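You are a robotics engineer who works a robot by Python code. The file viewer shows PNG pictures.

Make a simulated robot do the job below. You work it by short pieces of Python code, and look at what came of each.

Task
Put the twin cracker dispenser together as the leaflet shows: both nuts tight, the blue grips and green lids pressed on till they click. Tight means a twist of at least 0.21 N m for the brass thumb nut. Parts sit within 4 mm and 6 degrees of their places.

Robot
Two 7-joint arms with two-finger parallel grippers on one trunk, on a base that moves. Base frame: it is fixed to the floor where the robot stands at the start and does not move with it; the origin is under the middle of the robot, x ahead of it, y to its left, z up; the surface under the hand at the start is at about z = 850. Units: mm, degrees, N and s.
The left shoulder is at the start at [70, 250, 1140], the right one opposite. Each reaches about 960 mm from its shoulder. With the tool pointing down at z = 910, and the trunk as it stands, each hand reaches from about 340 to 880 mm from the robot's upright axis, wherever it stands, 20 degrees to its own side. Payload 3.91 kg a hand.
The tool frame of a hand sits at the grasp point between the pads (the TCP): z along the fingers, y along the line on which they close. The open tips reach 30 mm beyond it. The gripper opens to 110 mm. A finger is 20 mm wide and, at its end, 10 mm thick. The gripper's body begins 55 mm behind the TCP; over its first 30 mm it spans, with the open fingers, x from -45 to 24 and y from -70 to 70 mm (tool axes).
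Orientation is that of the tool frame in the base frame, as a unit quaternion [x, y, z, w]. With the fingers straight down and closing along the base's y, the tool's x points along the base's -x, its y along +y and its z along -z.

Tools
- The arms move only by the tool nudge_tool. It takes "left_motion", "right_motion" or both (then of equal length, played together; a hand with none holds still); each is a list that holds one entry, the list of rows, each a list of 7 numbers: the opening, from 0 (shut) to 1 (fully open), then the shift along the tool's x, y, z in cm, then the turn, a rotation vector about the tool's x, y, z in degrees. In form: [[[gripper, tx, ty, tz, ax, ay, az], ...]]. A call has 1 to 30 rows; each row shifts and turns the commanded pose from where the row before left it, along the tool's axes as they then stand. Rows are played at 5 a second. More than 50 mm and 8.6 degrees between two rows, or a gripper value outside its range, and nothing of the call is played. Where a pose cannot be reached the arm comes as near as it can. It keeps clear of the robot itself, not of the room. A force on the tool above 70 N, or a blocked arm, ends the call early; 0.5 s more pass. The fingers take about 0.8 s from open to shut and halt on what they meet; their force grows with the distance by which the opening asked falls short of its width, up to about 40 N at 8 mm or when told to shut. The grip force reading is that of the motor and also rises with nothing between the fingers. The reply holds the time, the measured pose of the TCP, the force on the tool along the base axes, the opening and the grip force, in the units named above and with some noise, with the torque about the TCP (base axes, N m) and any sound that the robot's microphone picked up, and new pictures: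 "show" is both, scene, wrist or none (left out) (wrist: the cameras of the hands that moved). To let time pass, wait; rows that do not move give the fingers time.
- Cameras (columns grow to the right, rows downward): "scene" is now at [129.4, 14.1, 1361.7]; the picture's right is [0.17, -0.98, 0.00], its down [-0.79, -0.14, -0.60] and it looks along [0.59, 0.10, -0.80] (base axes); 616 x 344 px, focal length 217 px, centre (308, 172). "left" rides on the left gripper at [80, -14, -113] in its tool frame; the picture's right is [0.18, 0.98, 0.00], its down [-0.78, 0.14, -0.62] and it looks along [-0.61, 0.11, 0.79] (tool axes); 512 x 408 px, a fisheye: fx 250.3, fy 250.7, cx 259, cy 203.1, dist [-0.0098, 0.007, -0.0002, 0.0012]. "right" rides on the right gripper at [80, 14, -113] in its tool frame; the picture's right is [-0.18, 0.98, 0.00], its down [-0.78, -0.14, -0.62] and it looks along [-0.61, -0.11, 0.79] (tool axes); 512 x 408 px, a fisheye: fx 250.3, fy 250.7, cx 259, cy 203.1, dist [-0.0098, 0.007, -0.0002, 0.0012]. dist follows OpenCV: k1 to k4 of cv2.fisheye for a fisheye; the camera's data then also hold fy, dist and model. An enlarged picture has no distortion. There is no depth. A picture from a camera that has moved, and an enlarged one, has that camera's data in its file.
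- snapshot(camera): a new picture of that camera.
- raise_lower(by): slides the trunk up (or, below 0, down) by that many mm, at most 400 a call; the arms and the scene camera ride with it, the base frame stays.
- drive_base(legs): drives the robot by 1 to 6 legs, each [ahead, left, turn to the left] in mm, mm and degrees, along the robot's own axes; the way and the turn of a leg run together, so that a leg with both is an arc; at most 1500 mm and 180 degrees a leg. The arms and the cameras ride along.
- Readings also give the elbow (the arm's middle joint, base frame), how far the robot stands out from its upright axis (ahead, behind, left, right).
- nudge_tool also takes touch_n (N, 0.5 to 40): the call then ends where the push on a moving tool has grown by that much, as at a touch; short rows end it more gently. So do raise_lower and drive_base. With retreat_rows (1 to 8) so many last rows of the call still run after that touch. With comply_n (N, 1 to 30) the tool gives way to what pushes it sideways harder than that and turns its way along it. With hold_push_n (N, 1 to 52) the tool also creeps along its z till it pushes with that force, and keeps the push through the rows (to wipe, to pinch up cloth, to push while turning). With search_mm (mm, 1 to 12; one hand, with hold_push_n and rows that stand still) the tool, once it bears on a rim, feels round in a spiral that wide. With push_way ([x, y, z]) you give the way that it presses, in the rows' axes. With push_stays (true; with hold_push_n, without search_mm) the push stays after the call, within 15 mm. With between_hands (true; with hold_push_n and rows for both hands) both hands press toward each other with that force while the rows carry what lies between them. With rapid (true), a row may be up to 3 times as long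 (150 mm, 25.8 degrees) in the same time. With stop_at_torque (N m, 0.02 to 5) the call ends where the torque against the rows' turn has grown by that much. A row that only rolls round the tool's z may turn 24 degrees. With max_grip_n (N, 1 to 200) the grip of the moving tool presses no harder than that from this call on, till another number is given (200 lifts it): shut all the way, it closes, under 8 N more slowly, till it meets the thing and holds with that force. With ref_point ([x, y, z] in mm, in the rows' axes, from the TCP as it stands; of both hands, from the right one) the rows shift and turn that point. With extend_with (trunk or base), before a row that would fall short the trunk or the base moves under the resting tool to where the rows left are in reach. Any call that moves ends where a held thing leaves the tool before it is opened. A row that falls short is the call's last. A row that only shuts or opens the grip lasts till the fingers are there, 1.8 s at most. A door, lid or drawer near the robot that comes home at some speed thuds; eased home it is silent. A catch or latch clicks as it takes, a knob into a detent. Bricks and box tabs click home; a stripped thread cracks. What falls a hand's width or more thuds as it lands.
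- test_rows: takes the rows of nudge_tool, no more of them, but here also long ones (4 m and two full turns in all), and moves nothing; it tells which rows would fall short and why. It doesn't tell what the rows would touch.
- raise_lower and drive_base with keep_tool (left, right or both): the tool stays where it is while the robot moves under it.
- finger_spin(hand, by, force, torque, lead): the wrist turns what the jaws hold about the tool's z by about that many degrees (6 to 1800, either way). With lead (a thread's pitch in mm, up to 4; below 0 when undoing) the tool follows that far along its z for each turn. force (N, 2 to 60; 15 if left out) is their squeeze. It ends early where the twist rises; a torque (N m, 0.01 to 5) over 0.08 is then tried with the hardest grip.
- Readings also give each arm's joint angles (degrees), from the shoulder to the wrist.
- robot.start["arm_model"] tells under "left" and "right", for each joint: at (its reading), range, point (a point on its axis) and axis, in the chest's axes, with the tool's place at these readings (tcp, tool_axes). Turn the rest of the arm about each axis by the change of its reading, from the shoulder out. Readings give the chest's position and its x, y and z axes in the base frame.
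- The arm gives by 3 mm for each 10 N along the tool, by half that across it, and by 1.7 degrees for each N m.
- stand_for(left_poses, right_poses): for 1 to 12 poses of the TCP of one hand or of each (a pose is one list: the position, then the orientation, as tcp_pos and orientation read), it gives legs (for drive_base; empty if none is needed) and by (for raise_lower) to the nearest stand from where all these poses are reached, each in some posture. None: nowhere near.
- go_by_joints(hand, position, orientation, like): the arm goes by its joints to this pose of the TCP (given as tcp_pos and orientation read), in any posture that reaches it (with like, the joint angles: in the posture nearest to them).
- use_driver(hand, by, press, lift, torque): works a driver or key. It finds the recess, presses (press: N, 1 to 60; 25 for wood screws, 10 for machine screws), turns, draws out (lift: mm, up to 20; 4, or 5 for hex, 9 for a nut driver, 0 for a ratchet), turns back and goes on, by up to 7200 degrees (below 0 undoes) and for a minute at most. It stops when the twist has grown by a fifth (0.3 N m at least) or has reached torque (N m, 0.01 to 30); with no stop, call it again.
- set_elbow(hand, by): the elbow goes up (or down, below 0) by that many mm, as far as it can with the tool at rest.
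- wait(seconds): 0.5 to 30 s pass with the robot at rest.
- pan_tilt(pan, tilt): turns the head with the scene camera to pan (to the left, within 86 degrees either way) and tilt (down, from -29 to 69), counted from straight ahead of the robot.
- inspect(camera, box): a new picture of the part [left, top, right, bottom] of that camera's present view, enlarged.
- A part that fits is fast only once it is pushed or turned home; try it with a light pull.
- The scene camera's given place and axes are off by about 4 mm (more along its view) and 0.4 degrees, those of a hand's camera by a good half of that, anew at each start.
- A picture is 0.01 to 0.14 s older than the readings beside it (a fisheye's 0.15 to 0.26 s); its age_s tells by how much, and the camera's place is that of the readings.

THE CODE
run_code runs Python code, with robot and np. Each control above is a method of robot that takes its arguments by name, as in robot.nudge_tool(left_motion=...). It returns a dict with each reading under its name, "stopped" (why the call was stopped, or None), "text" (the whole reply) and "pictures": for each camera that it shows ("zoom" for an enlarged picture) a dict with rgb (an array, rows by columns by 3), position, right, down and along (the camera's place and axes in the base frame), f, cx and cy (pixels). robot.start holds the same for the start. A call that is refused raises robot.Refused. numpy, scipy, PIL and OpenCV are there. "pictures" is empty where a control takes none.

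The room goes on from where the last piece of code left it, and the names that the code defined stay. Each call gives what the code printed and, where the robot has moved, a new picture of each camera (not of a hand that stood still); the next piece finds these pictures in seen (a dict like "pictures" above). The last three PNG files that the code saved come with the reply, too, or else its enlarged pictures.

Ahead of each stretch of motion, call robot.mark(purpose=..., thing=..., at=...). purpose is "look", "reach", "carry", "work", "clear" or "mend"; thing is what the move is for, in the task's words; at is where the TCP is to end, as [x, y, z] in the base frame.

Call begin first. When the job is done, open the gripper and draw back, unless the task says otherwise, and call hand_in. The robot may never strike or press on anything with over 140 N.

Request:
begin()

```text
The code runs in /workdir/runs/start0.
time: 0.0
left_tcp_pos: [585.9, 389.1, 1097.8]
left_orientation: [0.0, 1.0, 0.0, -0.001]
left_wrist_force: [0.0, -0.3, 0.2]
left_torque: [-0.01, 0.01, -0.02]
left_gripper_width: 110.1
left_grasp_force: 0.1
left_joint angles: [85.7, 56.8, -61.1, 94.8, -90.4, 115.2, -142.7]
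left_elbow: [304.8, 576.5, 1132.6]
right_tcp_pos: [485.7, -125.1, 1110.1]
right_orientation: [0.0, 1.0, -0.001, -0.001]
right_wrist_force: [-0.3, -0.5, 0.6]
right_torque: [0.0, 0.04, -0.01]
right_gripper_width: 110.1
right_grasp_force: 0.0
right_joint angles: [93.2, 34.7, -67.9, 113.2, -77.7, 110.8, -98.8]
right_elbow: [408.0, -461.3, 1167.1]
trunk travel left (down, up): [-575.0, 365.0]
robot x, y, heading: [1.7, -1.1, 0.0]
stands out: [644.0, 290.0, 658.0, 541.0]
chest position: [4.7, 0.5, 1139.1]
chest axes: [[1.0, 0.0, -0.0039], [0.0, 1.0, -0.0008], [0.0039, 0.0008, 1.0]]
head pan, tilt: [10.0, 52.7]
at 0 s; pictures: scene, right, left
```

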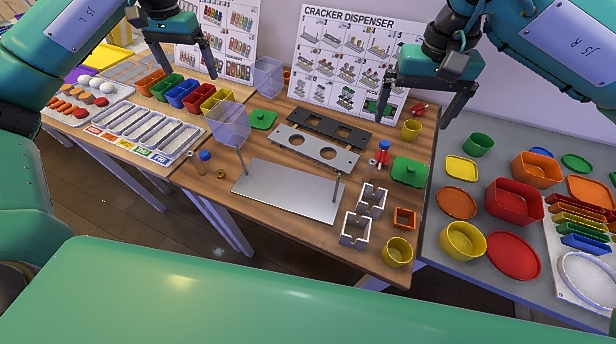

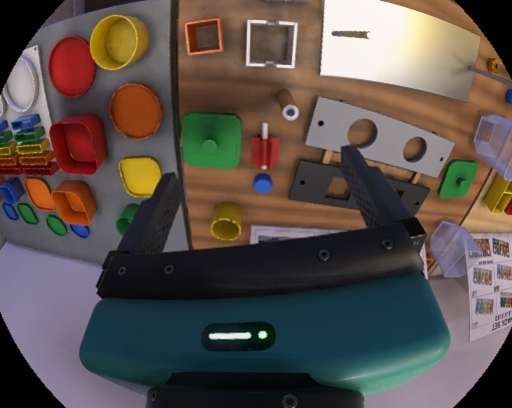

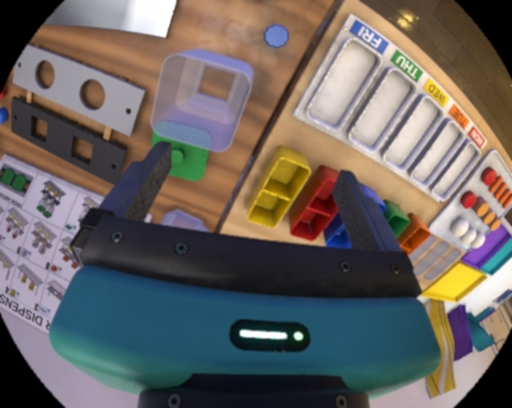

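```python
from PIL import Image
import cv2, json
print(robot.start.keys())
def save(p,name,s=1):
    im=Image.fromarray(p['rgb'])
    if s!=1: im=im.resize((int(im.width*s),int(im.height*s)),Image.LANCZOS)
    im.save(name)
r=robot.inspect(camera='scene',box=[285,0,425,125]); z=r['pictures']['zoom']; print(z['rgb'].shape, {k:v for k,v in z.items() if k!='rgb'}); save(z,'leaf.png',2)
r=robot.inspect(camera='scene',box=[170,50,440,280]); z=r['pictures']['zoom']; save(z,'parts.png',2)
print(r['text'])
```

```text
dict_keys(['stopped', 'text', 'time', 'left_tcp_pos', 'left_orientation', 'left_wrist_force', 'left_torque', 'left_gripper_width', 'left_grasp_force', 'left_joint angles', 'left_elbow', 'right_tcp_pos', 'right_orientation', 'right_wrist_force', 'right_torque', 'right_gripper_width', 'right_grasp_force', 'right_joint angles', 'right_elbow', 'trunk travel left (down, up)', 'robot x, y, heading', 'stands out', 'chest position', 'chest axes', 'head pan, tilt', 'pictures', 'arm_model'])
(344, 616, 3) {'position': array([ 129.4,   14.1, 1361.7]), 'right': array([ 1.734e-01, -9.848e-01,  1.000e-04]), 'down': array([-0.786 , -0.1385, -0.6025]), 'along': array([ 0.5934,  0.1044, -0.7981]), 'f': 596.6, 'cx': 178.7, 'cy': 473.3, 'age_s': 0.105}
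1.50 times; it has an f, cx and cy of its own
at 0 s; pictures: leaf.png, parts.png
```

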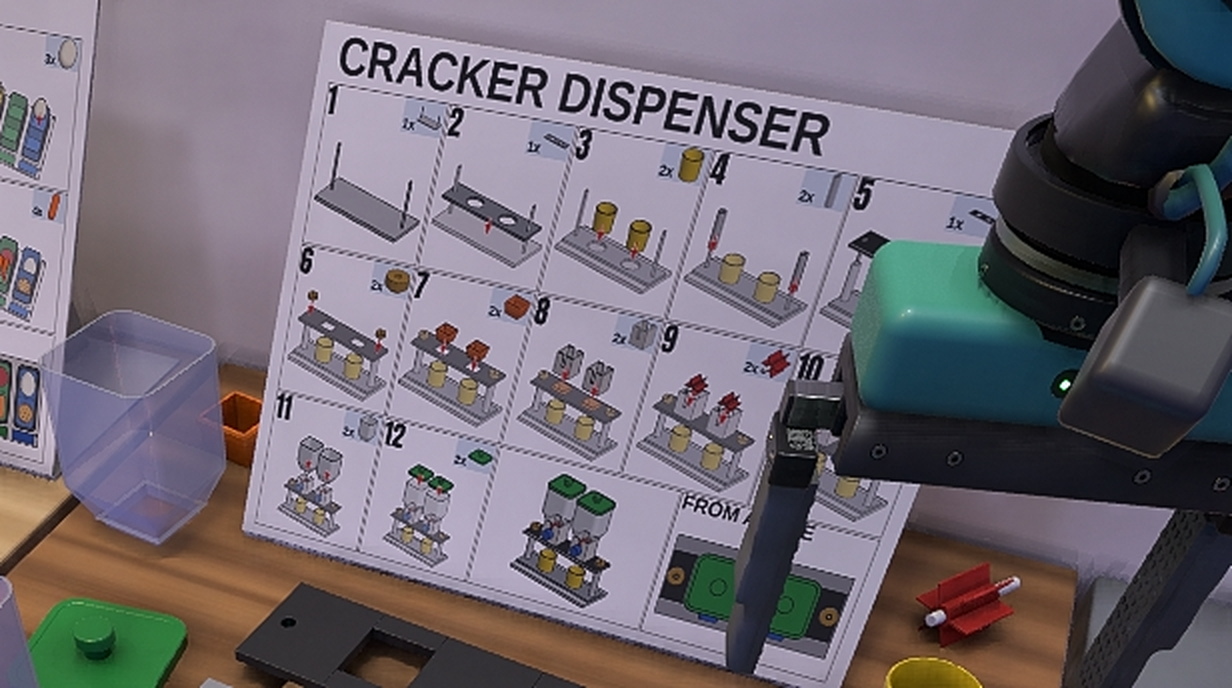

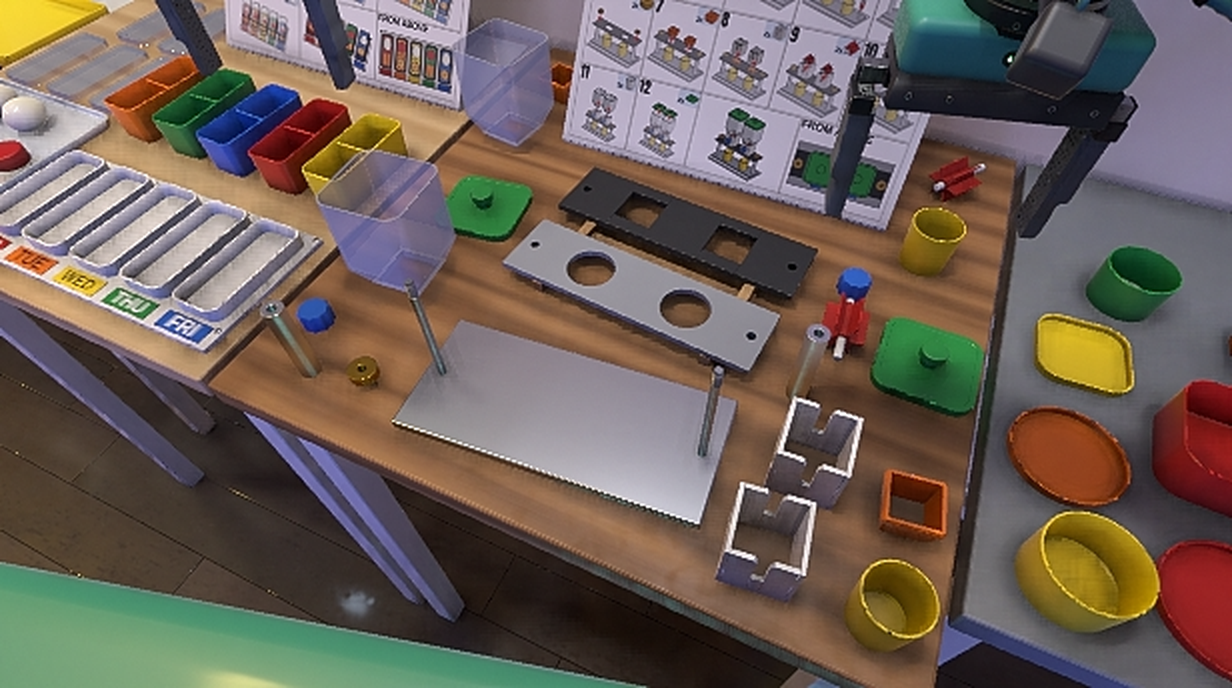

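```python
def zoom(cam,box,name=None,s=2):
    r=robot.inspect(camera=cam,box=[int(b) for b in box]); z=r['pictures']['zoom']
    if name: save(z,name,s)
    return z
z=zoom('scene',[296,10,366,48],'a.png')
z=zoom('scene',[345,18,415,58],'b.png')
z=zoom('scene',[290,42,360,82],'c.png')
```

```text
at 0 s; pictures: a.png, b.png, c.png
```

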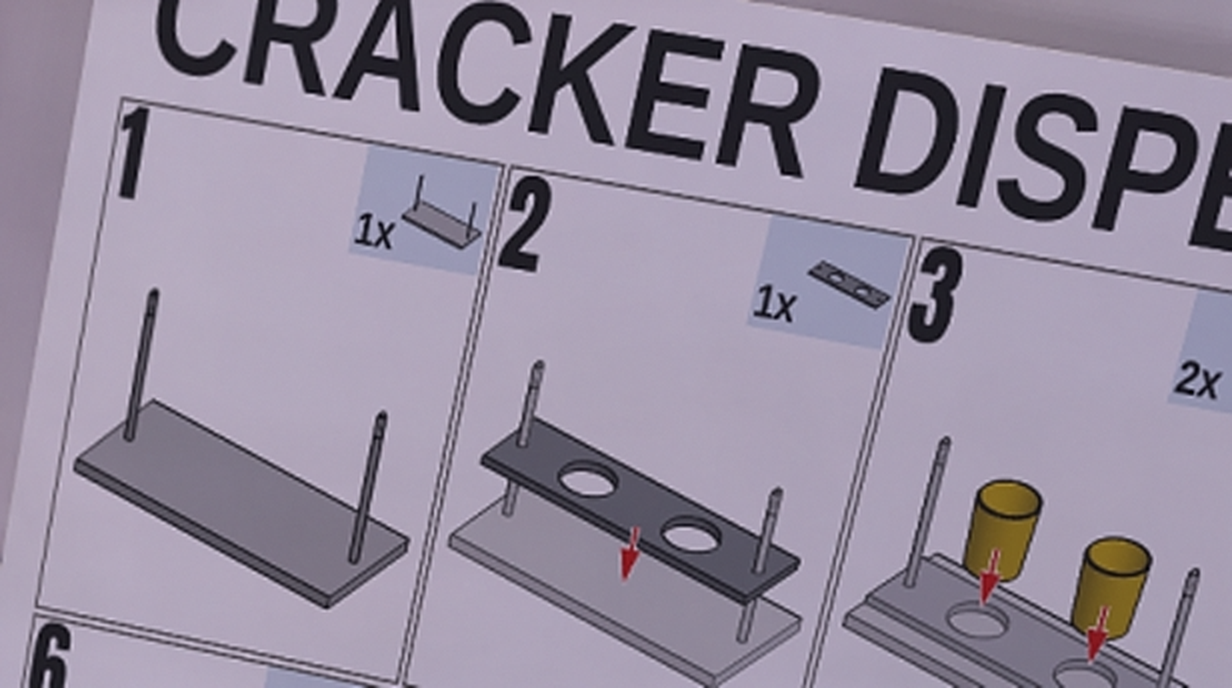

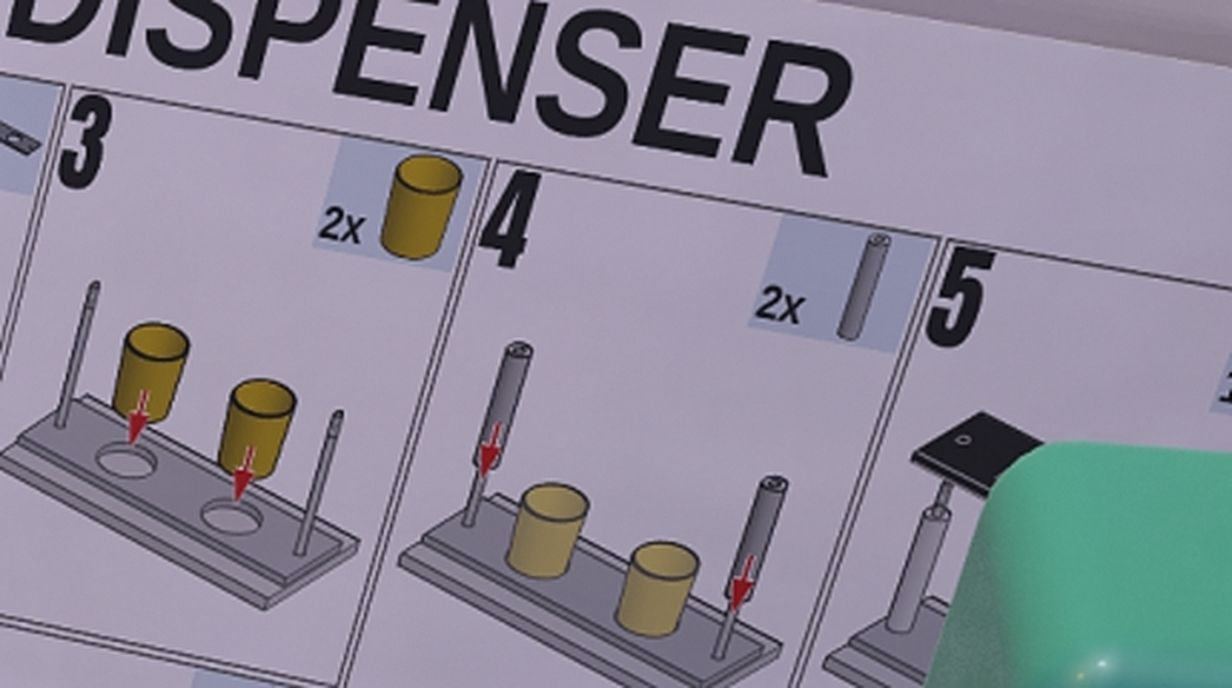

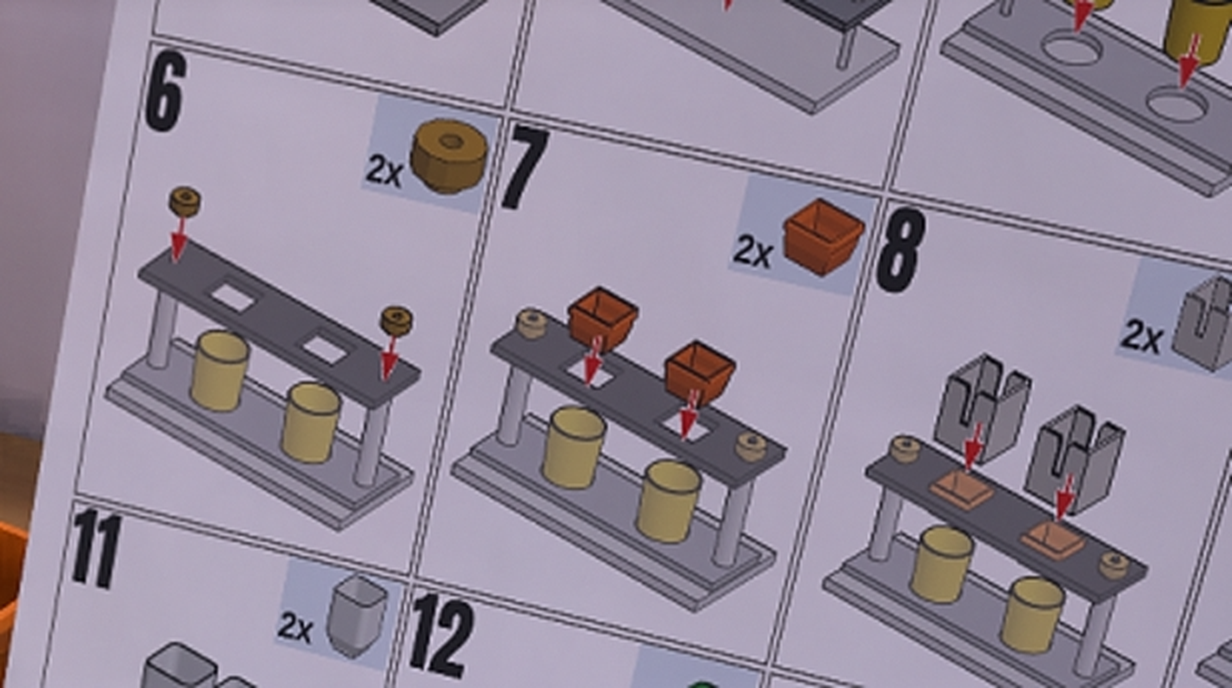

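```python
z=zoom('scene',[335,50,405,92],'a.png')
z=zoom('scene',[284,66,354,108],'b.png')
z=zoom('scene',[330,80,410,126],'c.png')
```

```text
at 0 s; pictures: a.png, b.png, c.png
```

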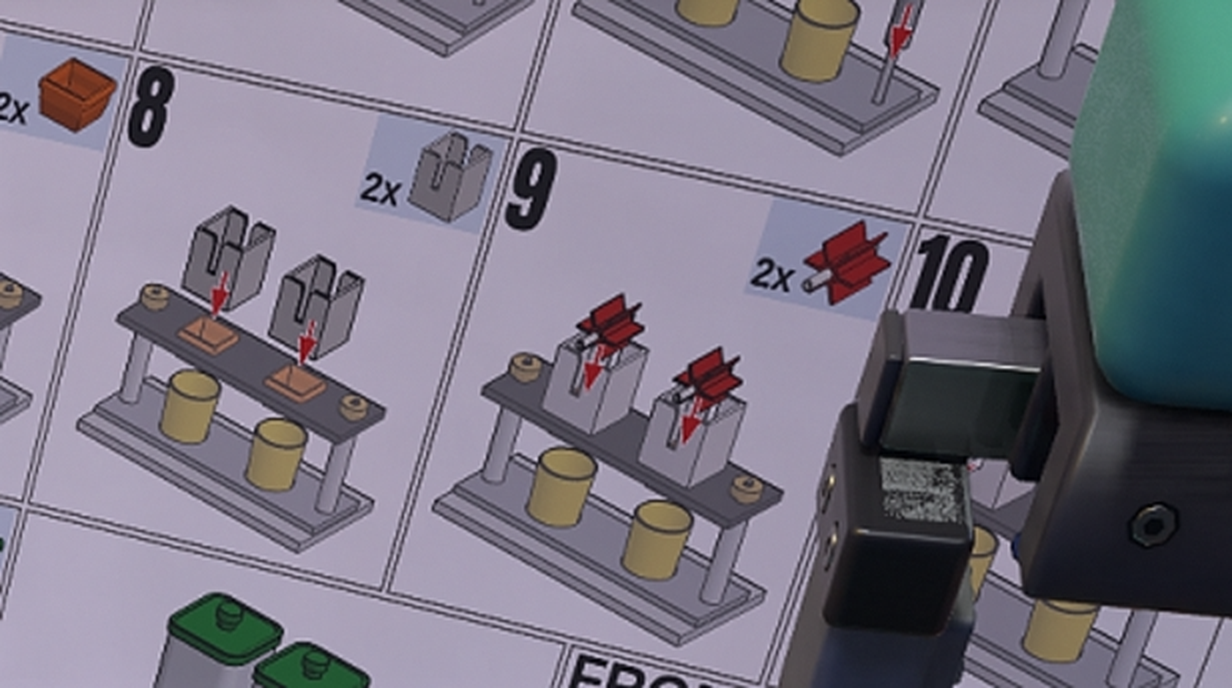

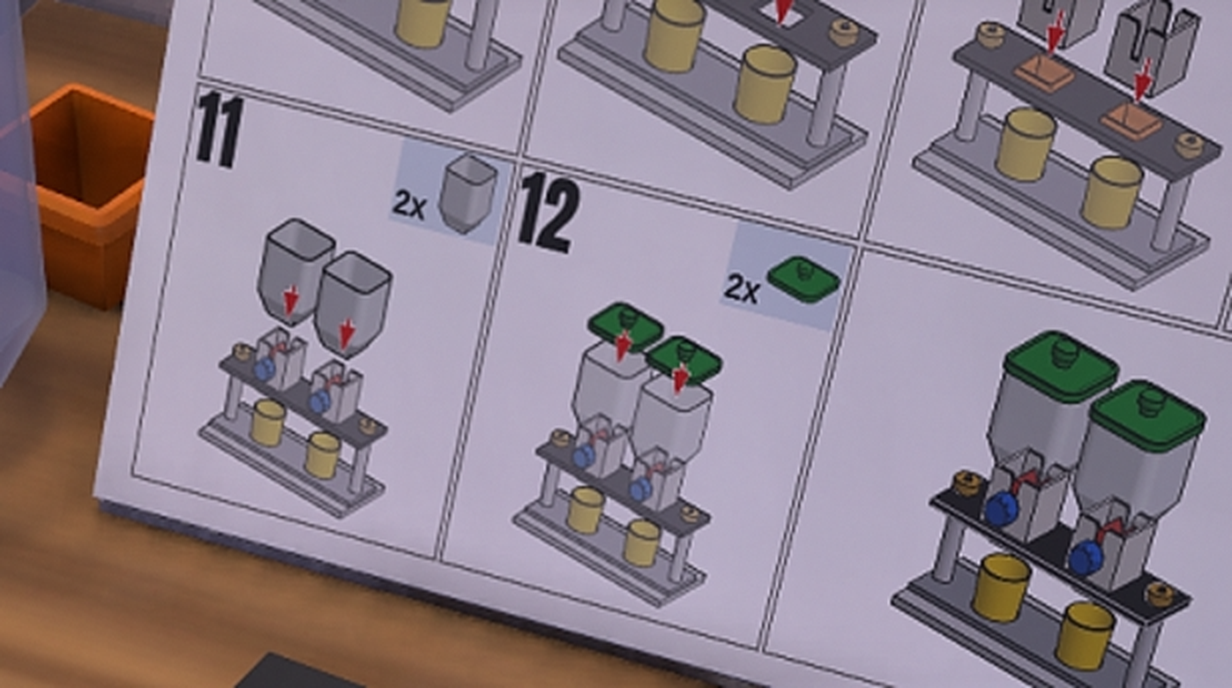

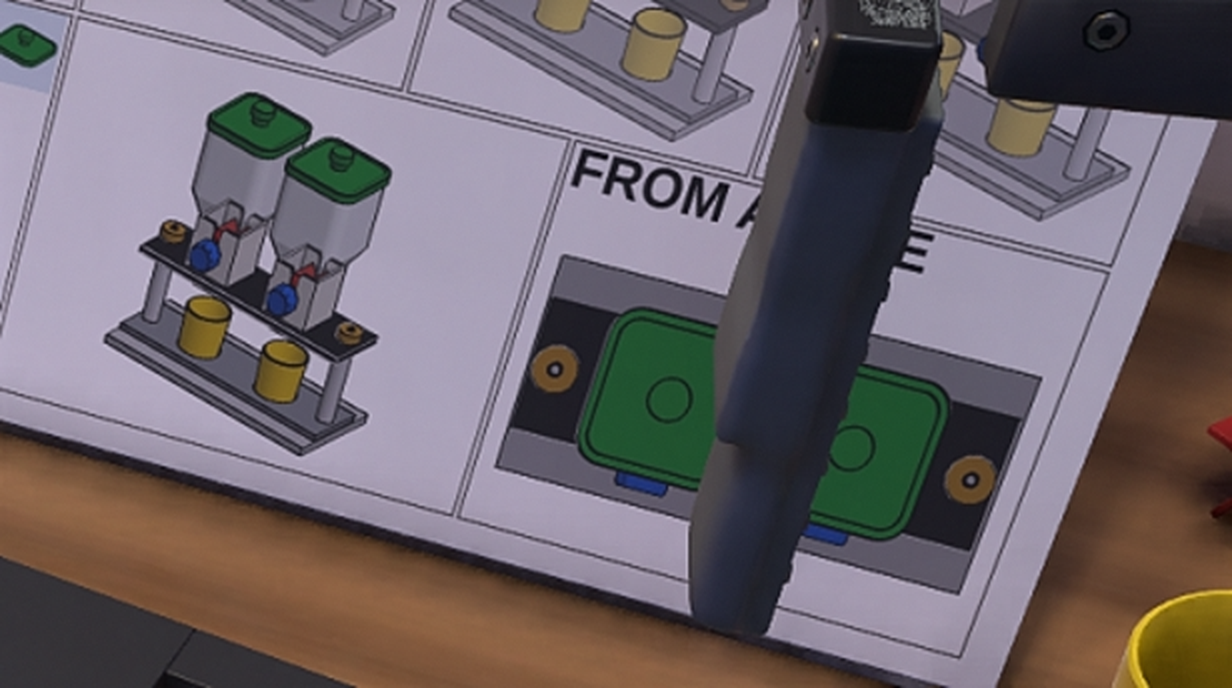

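```python
z=zoom('scene',[175,125,275,195],'a.png')
z=zoom('scene',[200,50,320,135],'b.png')
z=zoom('scene',[330,130,440,210],'c.png')
```

```text
at 0 s; pictures: a.png, b.png, c.png
```

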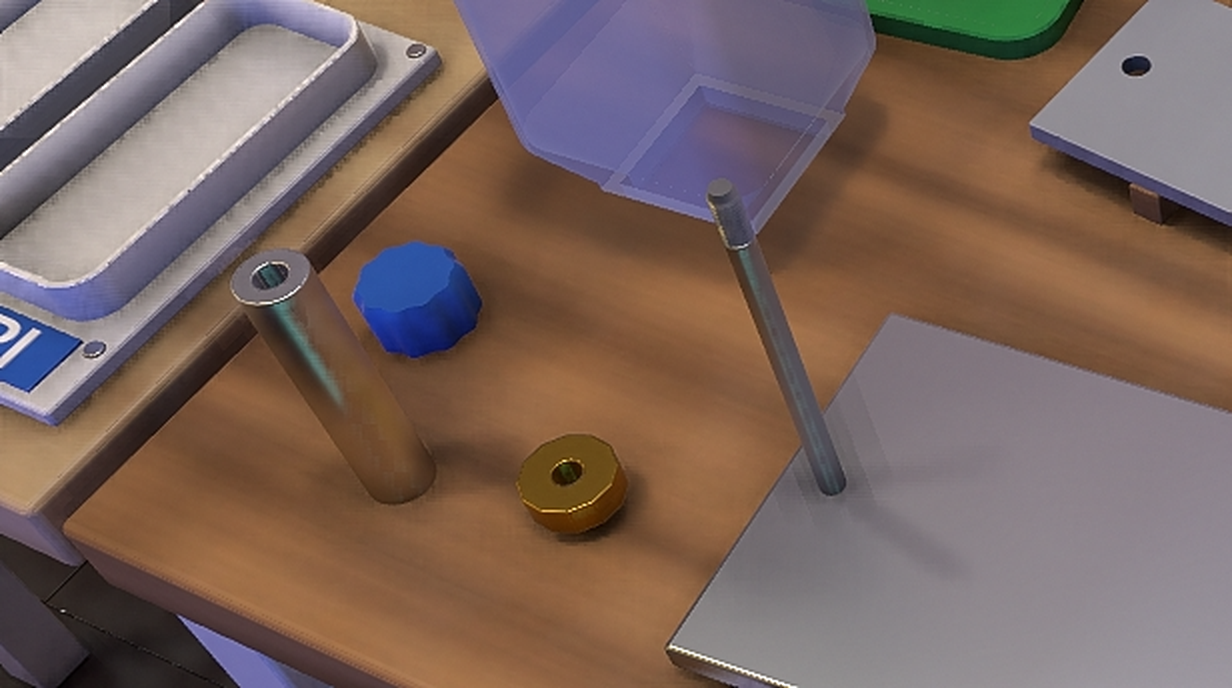

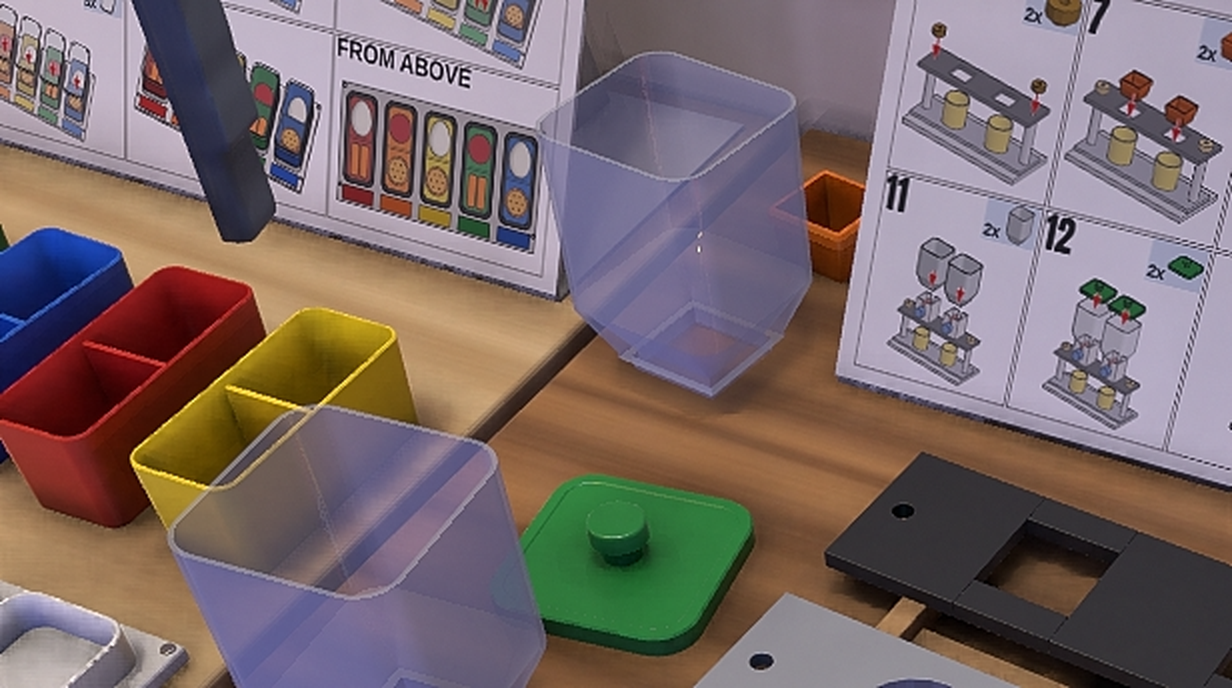

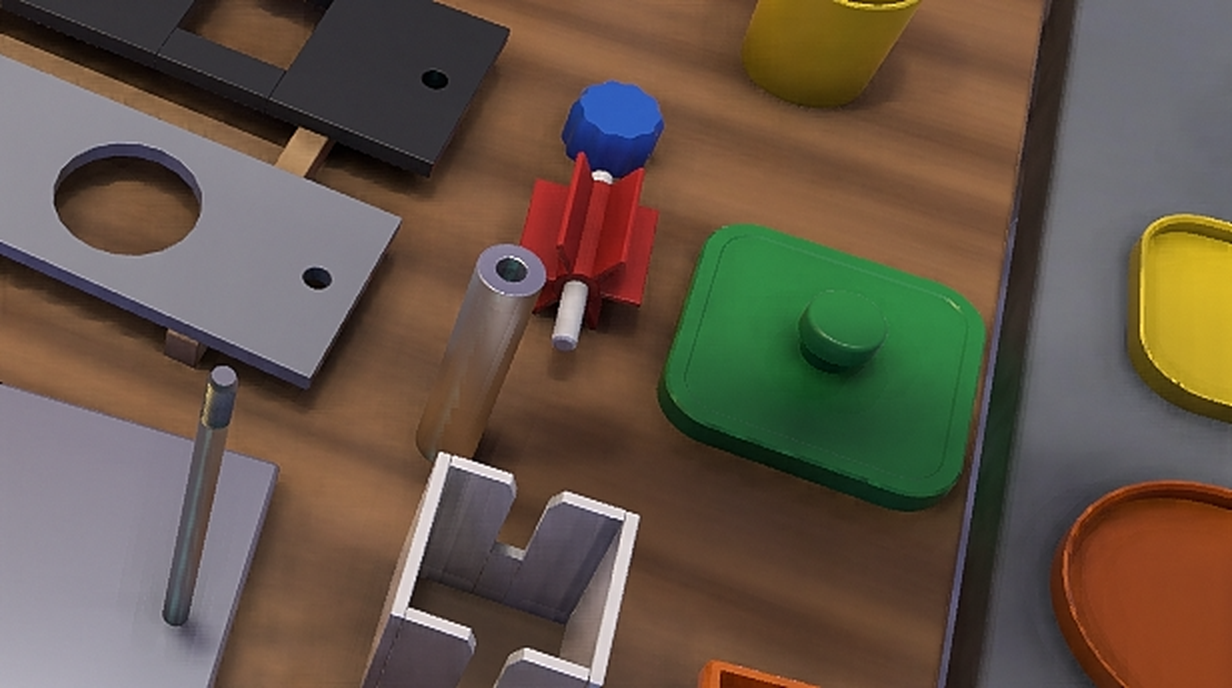

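```python
z=zoom('right',[170,0,340,130],'a.png')
print({k:v for k,v in z.items() if k!='rgb'}, z['rgb'].shape)
z=zoom('right',[170,100,340,250],'b.png')
z=zoom('right',[290,0,512,230],'c.png')
```

```text
{'position': array([ 404.6, -110.3, 1223.3]), 'right': array([ 1.790e-01,  9.838e-01, -3.000e-04]), 'down': array([ 0.7767, -0.1411,  0.6139]), 'along': array([ 0.6039, -0.1101, -0.7894]), 'f': 546.2, 'cx': 269.3, 'cy': 644.8, 'age_s': 0.163} (512, 512, 3)
at 0 s; pictures: a.png, b.png, c.png
```

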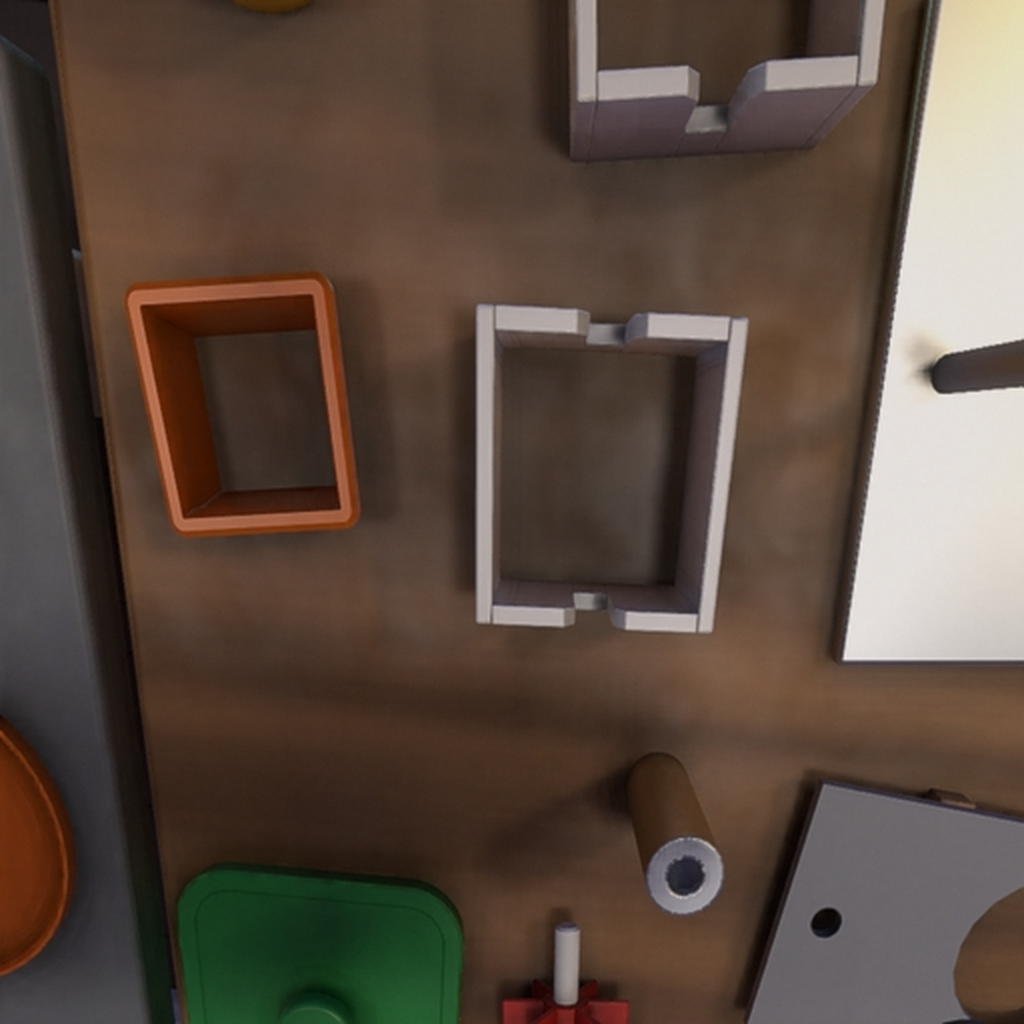

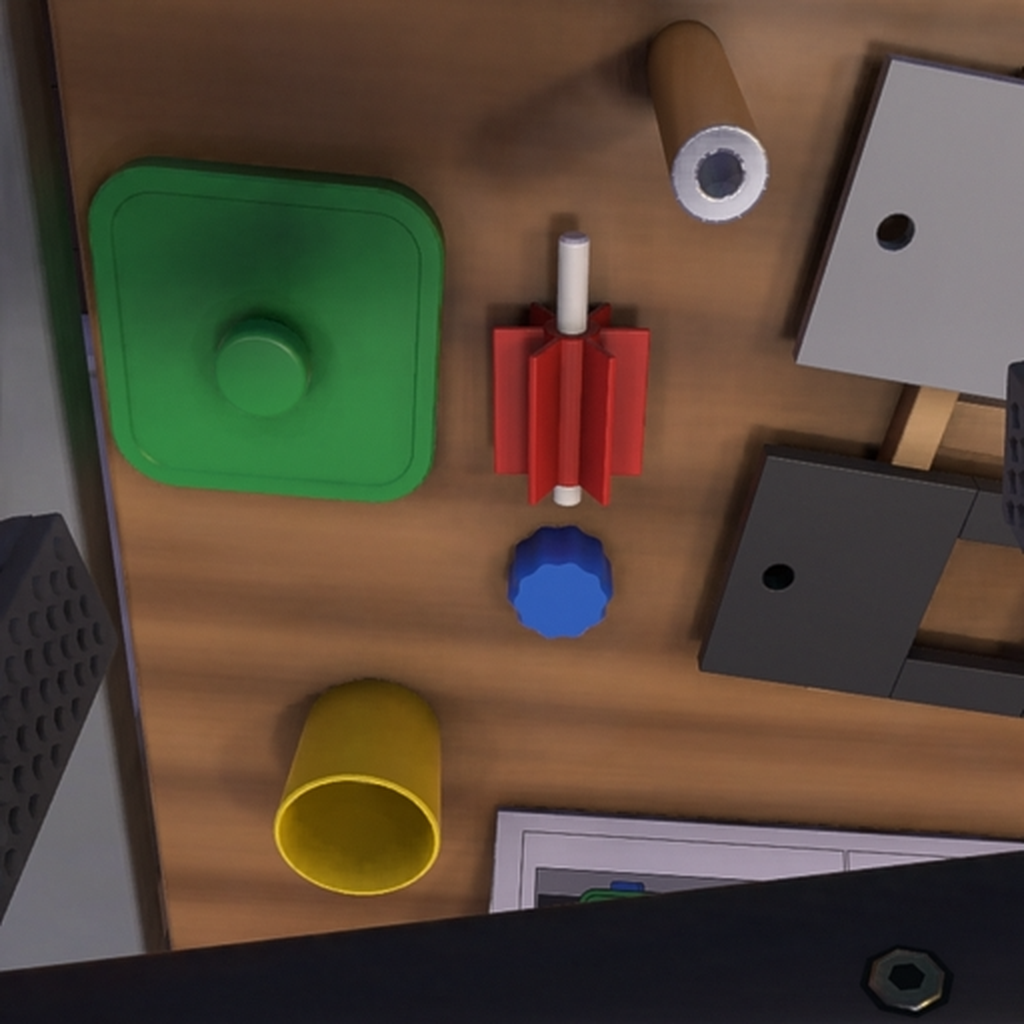

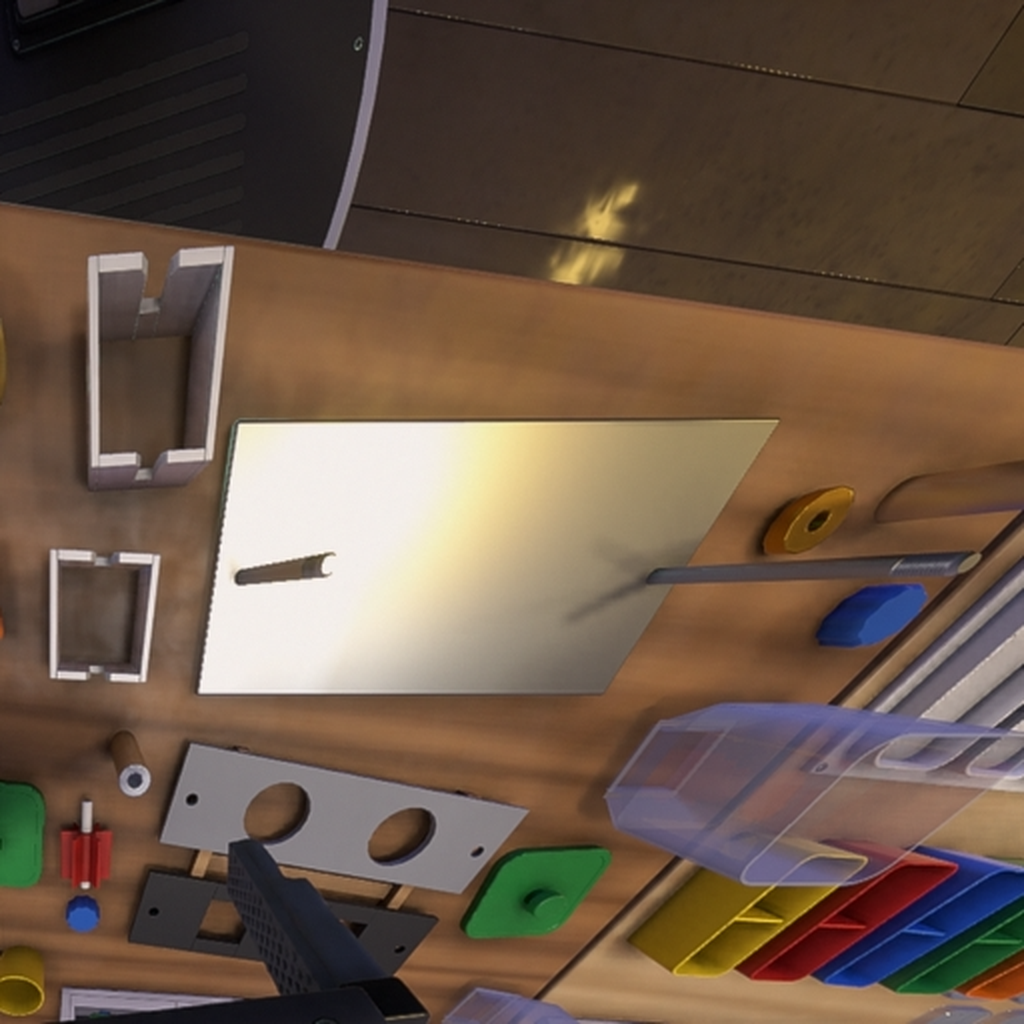

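```python
z=zoom('left',[130,0,330,160],'a.png')
z=zoom('left',[0,20,180,200],'b.png')
z=zoom('left',[90,120,260,250],'c.png')
print(json.dumps(robot.start['arm_model'],default=lambda o:o.tolist()))
```

```text
{"left": {"at": [85.71, 56.8, -61.14, 94.83, -90.42, 115.23, -142.66], "range": [[-66.0, 170.0], [-23.0, 147.0], [-147.0, 147.0], [2.0, 144.0], [-164.0, 164.0], [-115.0, 115.0], [-172.0, 172.0]], "point": [[65.5, 173.5, 0.7], [65.5, 249.1, 0.8], [131.1, 349.5, -3.8], [299.3, 574.2, -5.9], [396.3, 525.1, 45.1], [576.6, 387.0, 153.4], [577.0, 387.1, 98.4]], "axis": [[0.0, -1.0, -0.0008], [0.0709, -0.0008, 0.9975], [-0.5462, -0.8368, 0.0382], [0.3407, -0.2636, -0.9025], [-0.7164, 0.5488, -0.4308], [0.6063, 0.7952, 0.0047], [-0.0068, -0.0008, 1.0]], "slides": [false, false, false, false, false, false, false], "tcp": [577.9, 387.2, -36.5], "tool_axes": [[-1.0, -0.0003, -0.0068], [-0.0003, 1.0, 0.0008], [0.0068, 0.0008, -1.0]]}, "right": {"at": [93.18, 34.74, -67.86, 113.15, -77.75, 110.78, -98.82], "range": [[-66.0, 170.0], [-23.0, 147.0], [-147.0, 147.0], [2.0, 144.0], [-164.0, 164.0], [-115.0, 115.0], [-172.0, 172.0]], "point": [[65.5, -175.3, 0.5], [65.5, -250.9, 0.4], [164.0, -319.3, 6.2], [403.7, -463.6, 27.9], [439.5, -358.8, 74.2], [475.1, -126.4, 163.8], [475.5, -126.3, 108.8]], "axis": [[0.0, -1.0, -0.0008], [0.0594, 0.0008, -0.9982], [0.8203, -0.5699, 0.0484], [-0.2694, -0.3104, 0.9116], [0.1413, 0.9236, 0.3562], [-0.9881, 0.1538, -0.0068], [0.007, 0.0005, -1.0]], "slides": [false, false, false, false, false, false, false], "tcp": [476.4, -126.3, -26.2], "tool_axes": [[-1.0, 0.0004, -0.007], [0.0004, 1.0, 0.0005], [0.007, 0.0005, -1.0]]}}
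at 0 s; pictures: a.png, b.png, c.png
```

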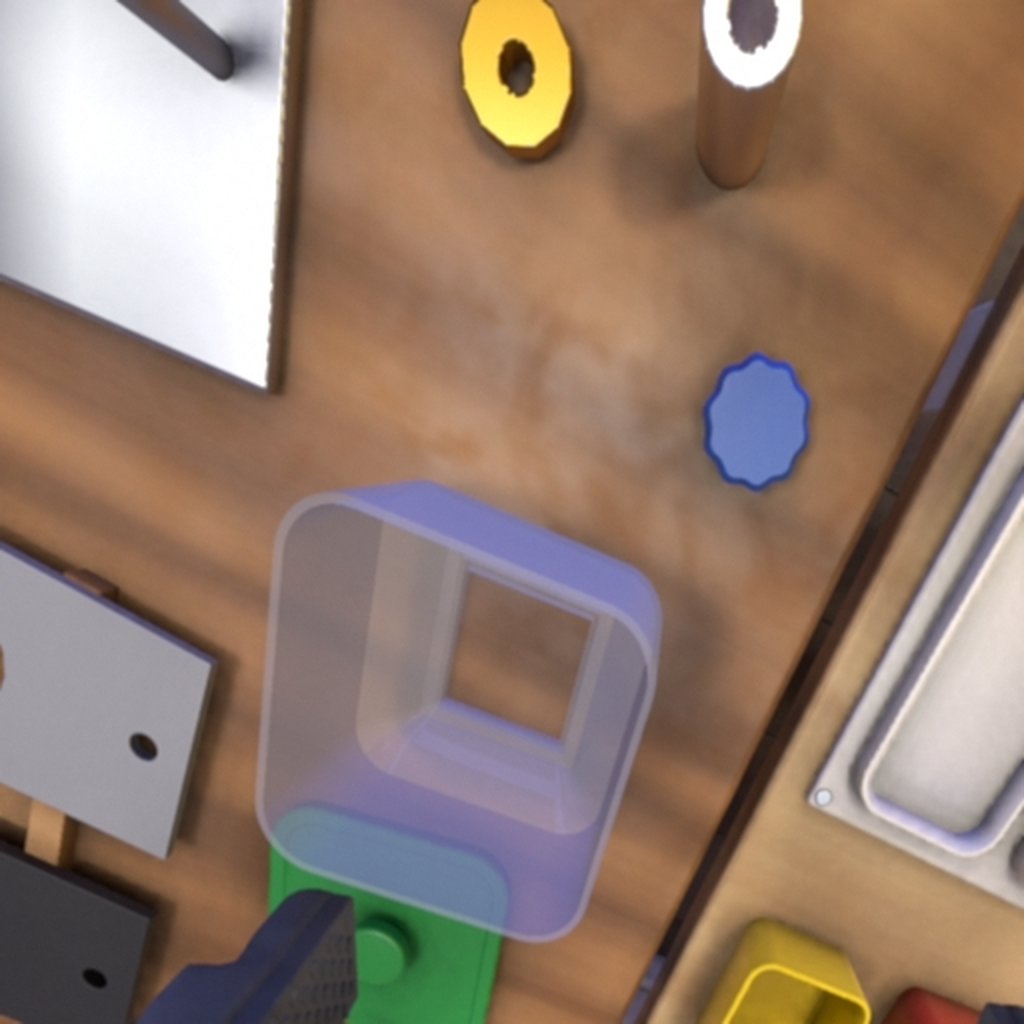

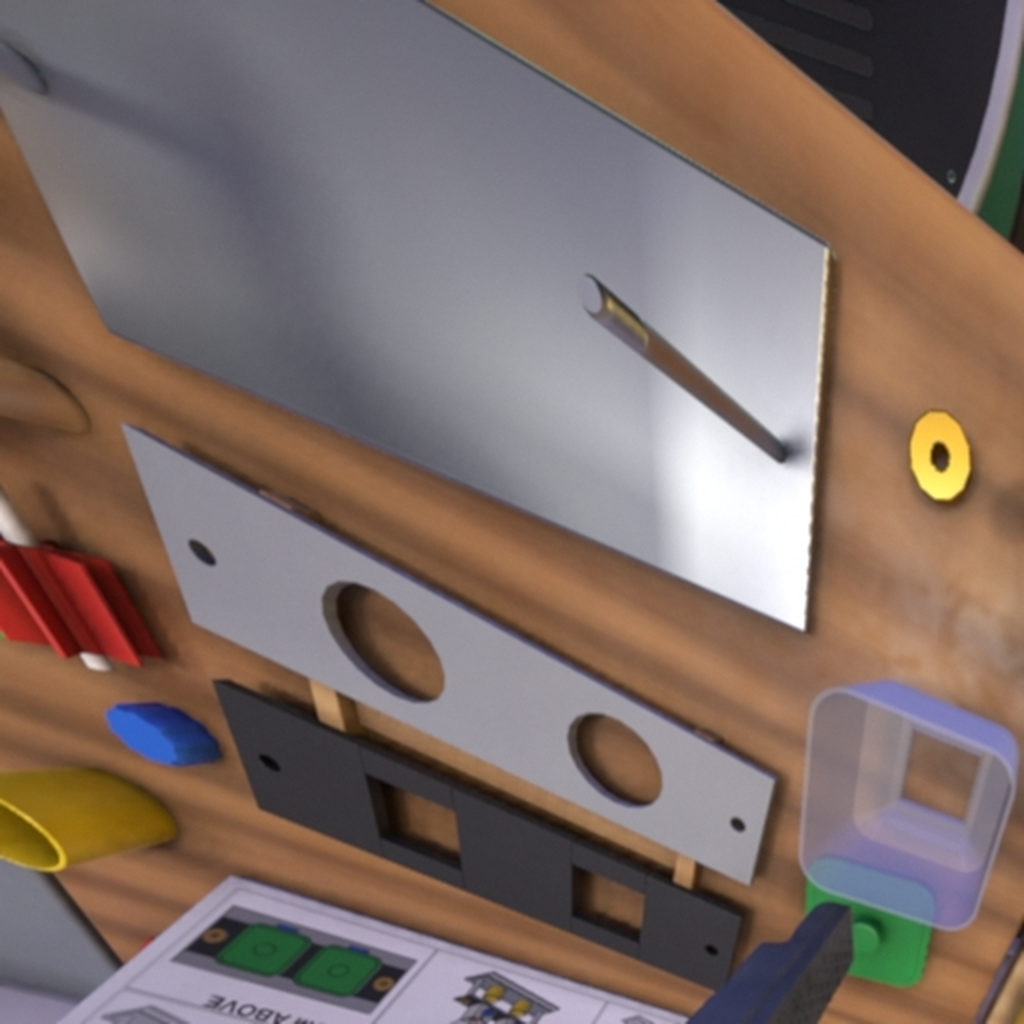

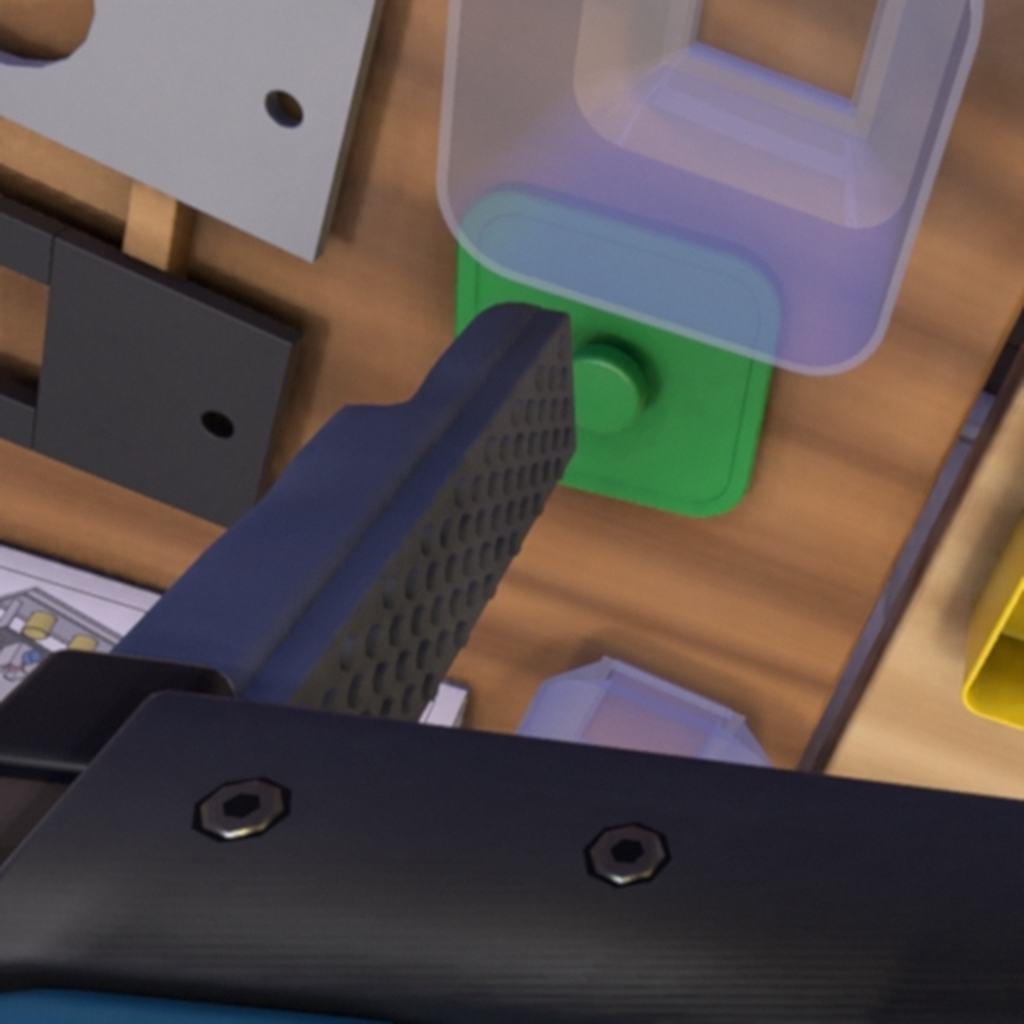

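```python
from scipy.spatial.transform import Rotation as Rot
from scipy.optimize import least_squares
np.set_printoptions(precision=1,suppress=True,linewidth=160)
A=np.array
def camR(p): return np.stack([A(p['right']),A(p['down']),A(p['along'])],1)
def ray(p,u,v):
    fy=p.get('fy',p['f'])
    x=(u-p['cx'])/p['f']; y=(v-p['cy'])/fy
    if p.get('dist') is not None and 'fish' in str(p.get('model','')):
        k=p['dist']; td=np.hypot(x,y); t=td
        for i in range(10): t=td/(1+k[0]*t**2+k[1]*t**4+k[2]*t**6+k[3]*t**8)
        d=A([x/td*np.sin(t),y/td*np.sin(t),np.cos(t)])
    else: d=A([x,y,1.])
    d=camR(p)@d
    return A(p['position'],float),d/np.linalg.norm(d)
def proj(p,P):
    P=np.asarray(P,float); c=(P-A(p['position']))@camR(p)
    fy=p.get('fy',p['f'])
    if p.get('dist') is not None and 'fish' in str(p.get('model','')):
        k=p['dist']; r=np.hypot(c[...,0],c[...,1]); t=np.arctan2(r,c[...,2]); td=t*(1+k[0]*t**2+k[1]*t**4+k[2]*t**6+k[3]*t**8)
        x=c[...,0]/r*td; y=c[...,1]/r*td
    else: x=c[...,0]/c[...,2]; y=c[...,1]/c[...,2]
    return np.stack([p['cx']+p['f']*x,p['cy']+fy*y],-1)
def onz(p,u,v,z):
    o,d=ray(p,u,v); return o+d*(z-o[2])/d[2]
def tri(obs):
    M=np.zeros((3,3)); b=np.zeros(3); rs=[ray(*o) for o in obs]
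    for o,d in rs:
        Q=np.eye(3)-np.outer(d,d); M+=Q; b+=Q@o
    X=np.linalg.solve(M,b)
    return X,A([np.linalg.norm(np.cross(X-o,d)) for o,d in rs])
def h(u): return (u-0.5)/2   # pixel of a 2x saved picture -> own pixel
S0=robot.start['pictures']
print({k:v for k,v in S0['left'].items() if k!='rgb'})
sa=zoom('scene',[175,125,275,195]); sc=zoom('scene',[330,130,440,210]); sb=zoom('scene',[200,50,320,135])
ra=zoom('right',[170,0,340,130]); rb=zoom('right',[170,100,340,250]); rc=zoom('right',[290,0,512,230])
la=zoom('left',[130,0,330,160]); lb=zoom('left',[0,20,180,200]); lc=zoom('left',[90,120,260,250])
def T(name,*obs):
    X,e=tri([(p,h(u),h(v)) for p,u,v in obs]); print(name,X,e); return X
T('rodL top',(sa,720,187),(rc,966,561),(lb,590,294))
T('rodL foot',(sa,833,488),(rc,655,577),(lb,783,455))
T('rodR top',(sc,223,377),(rc,322,563))
T('rodR foot',(sc,176,618),(rc,242,577),(ra,945,375))
T('base far L',(sa,892,315),(rc,603,692),(lb,805,629),(la,268,388))
T('base near L',(sa,668,648),(rc,778,420),(lb,828,246))
T('base far R',(sc,277,464),(rc,198,693),(lb,108,329),(ra,843,660))
T('nut top',(sa,568,471),(rc,817,520),(lb,940,457),(la,516,68))
T('grey hole L',(sa,1136,66),(rc,477,852),(lb,738,824),(la,143,746))
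T('grey hole R',(sc,317,277),(rb,895,231),(lb,202,552))
T('black hole R',(sc,434,78),(rb,778,576),(lb,269,763))
T('black hole L',(sb,902,511),(rc,399,948),(lc,218,424))
T('spacerL top',(sa,270,275),(la,752,15))
T('spacerR top',(sc,511,268),(rb,719,173))
T('gripL top',(sa,413,281),(la,756,421))
T('gripR top',(sc,617,111),(rb,560,598))
T('lidR knob',(sc,845,320),(rb,261,373))
T('lidL knob',(sb,617,521),(lc,595,394),(rc,547,906))
```

```text
{'position': array([ 506.6,  374.3, 1209.4]), 'right': array([-0.2,  1. ,  0. ]), 'down': array([0.8, 0.1, 0.6]), 'along': array([ 0.6,  0.1, -0.8]), 'f': 250.3, 'cx': 259.0, 'cy': 203.1, 'fy': 250.7, 'dist': array([-0.,  0., -0.,  0.]), 'model': 'fisheye', 'age_s': 0.23}
rodL top [455.1 245.8 989.1] [3.  2.5 2.2]
rodL foot [455.9 246.9 866.2] [2.4 1.8 1.9]
rodR top [411.3  -7.  987.8] [3.9 3.9]
rodR foot [410.7  -6.5 868.3] [3.4 1.4 2.1]
base far L [519.3 250.6 866.3] [4.4 3.  2.2 1.9]
base near L [395.9 272.1 866.8] [2.5 2.3 1.6]
base far R [470.2 -32.  865.2] [5.3 2.7 2.4 1.9]
nut top [443.8 320.4 871.3] [3.5 3.1 1.3 1.2]
grey hole L [629.4 200.1 875.7] [5.1 3.5 2.4 2.1]
grey hole R [542.2 -38.6 875.3] [4.7 3.5 2.7]
black hole R [642.7 -75.8 876.8] [5.3 4.1 2.4]
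black hole L [731.  162.8 876. ] [6.1 4.5 2.3]
spacerL top [443.3 376.1 949.6] [0.5 0.5]
spacerR top [496.  -87.2 947.9] [3.5 3.5]
gripL top [500.7 394.1 880.2] [1.7 1.7]
gripR top [ 635.8 -141.5  881.4] [4.5 4.5]
lidR knob [ 541.8 -205.2  894.7] [3.3 3.3]
lidL knob [697.5 279.5 881. ] [5.7 2.9 4.1]
at 0 s; pictures: 025_zoom.png, 026_zoom.png, 027_zoom.png
```

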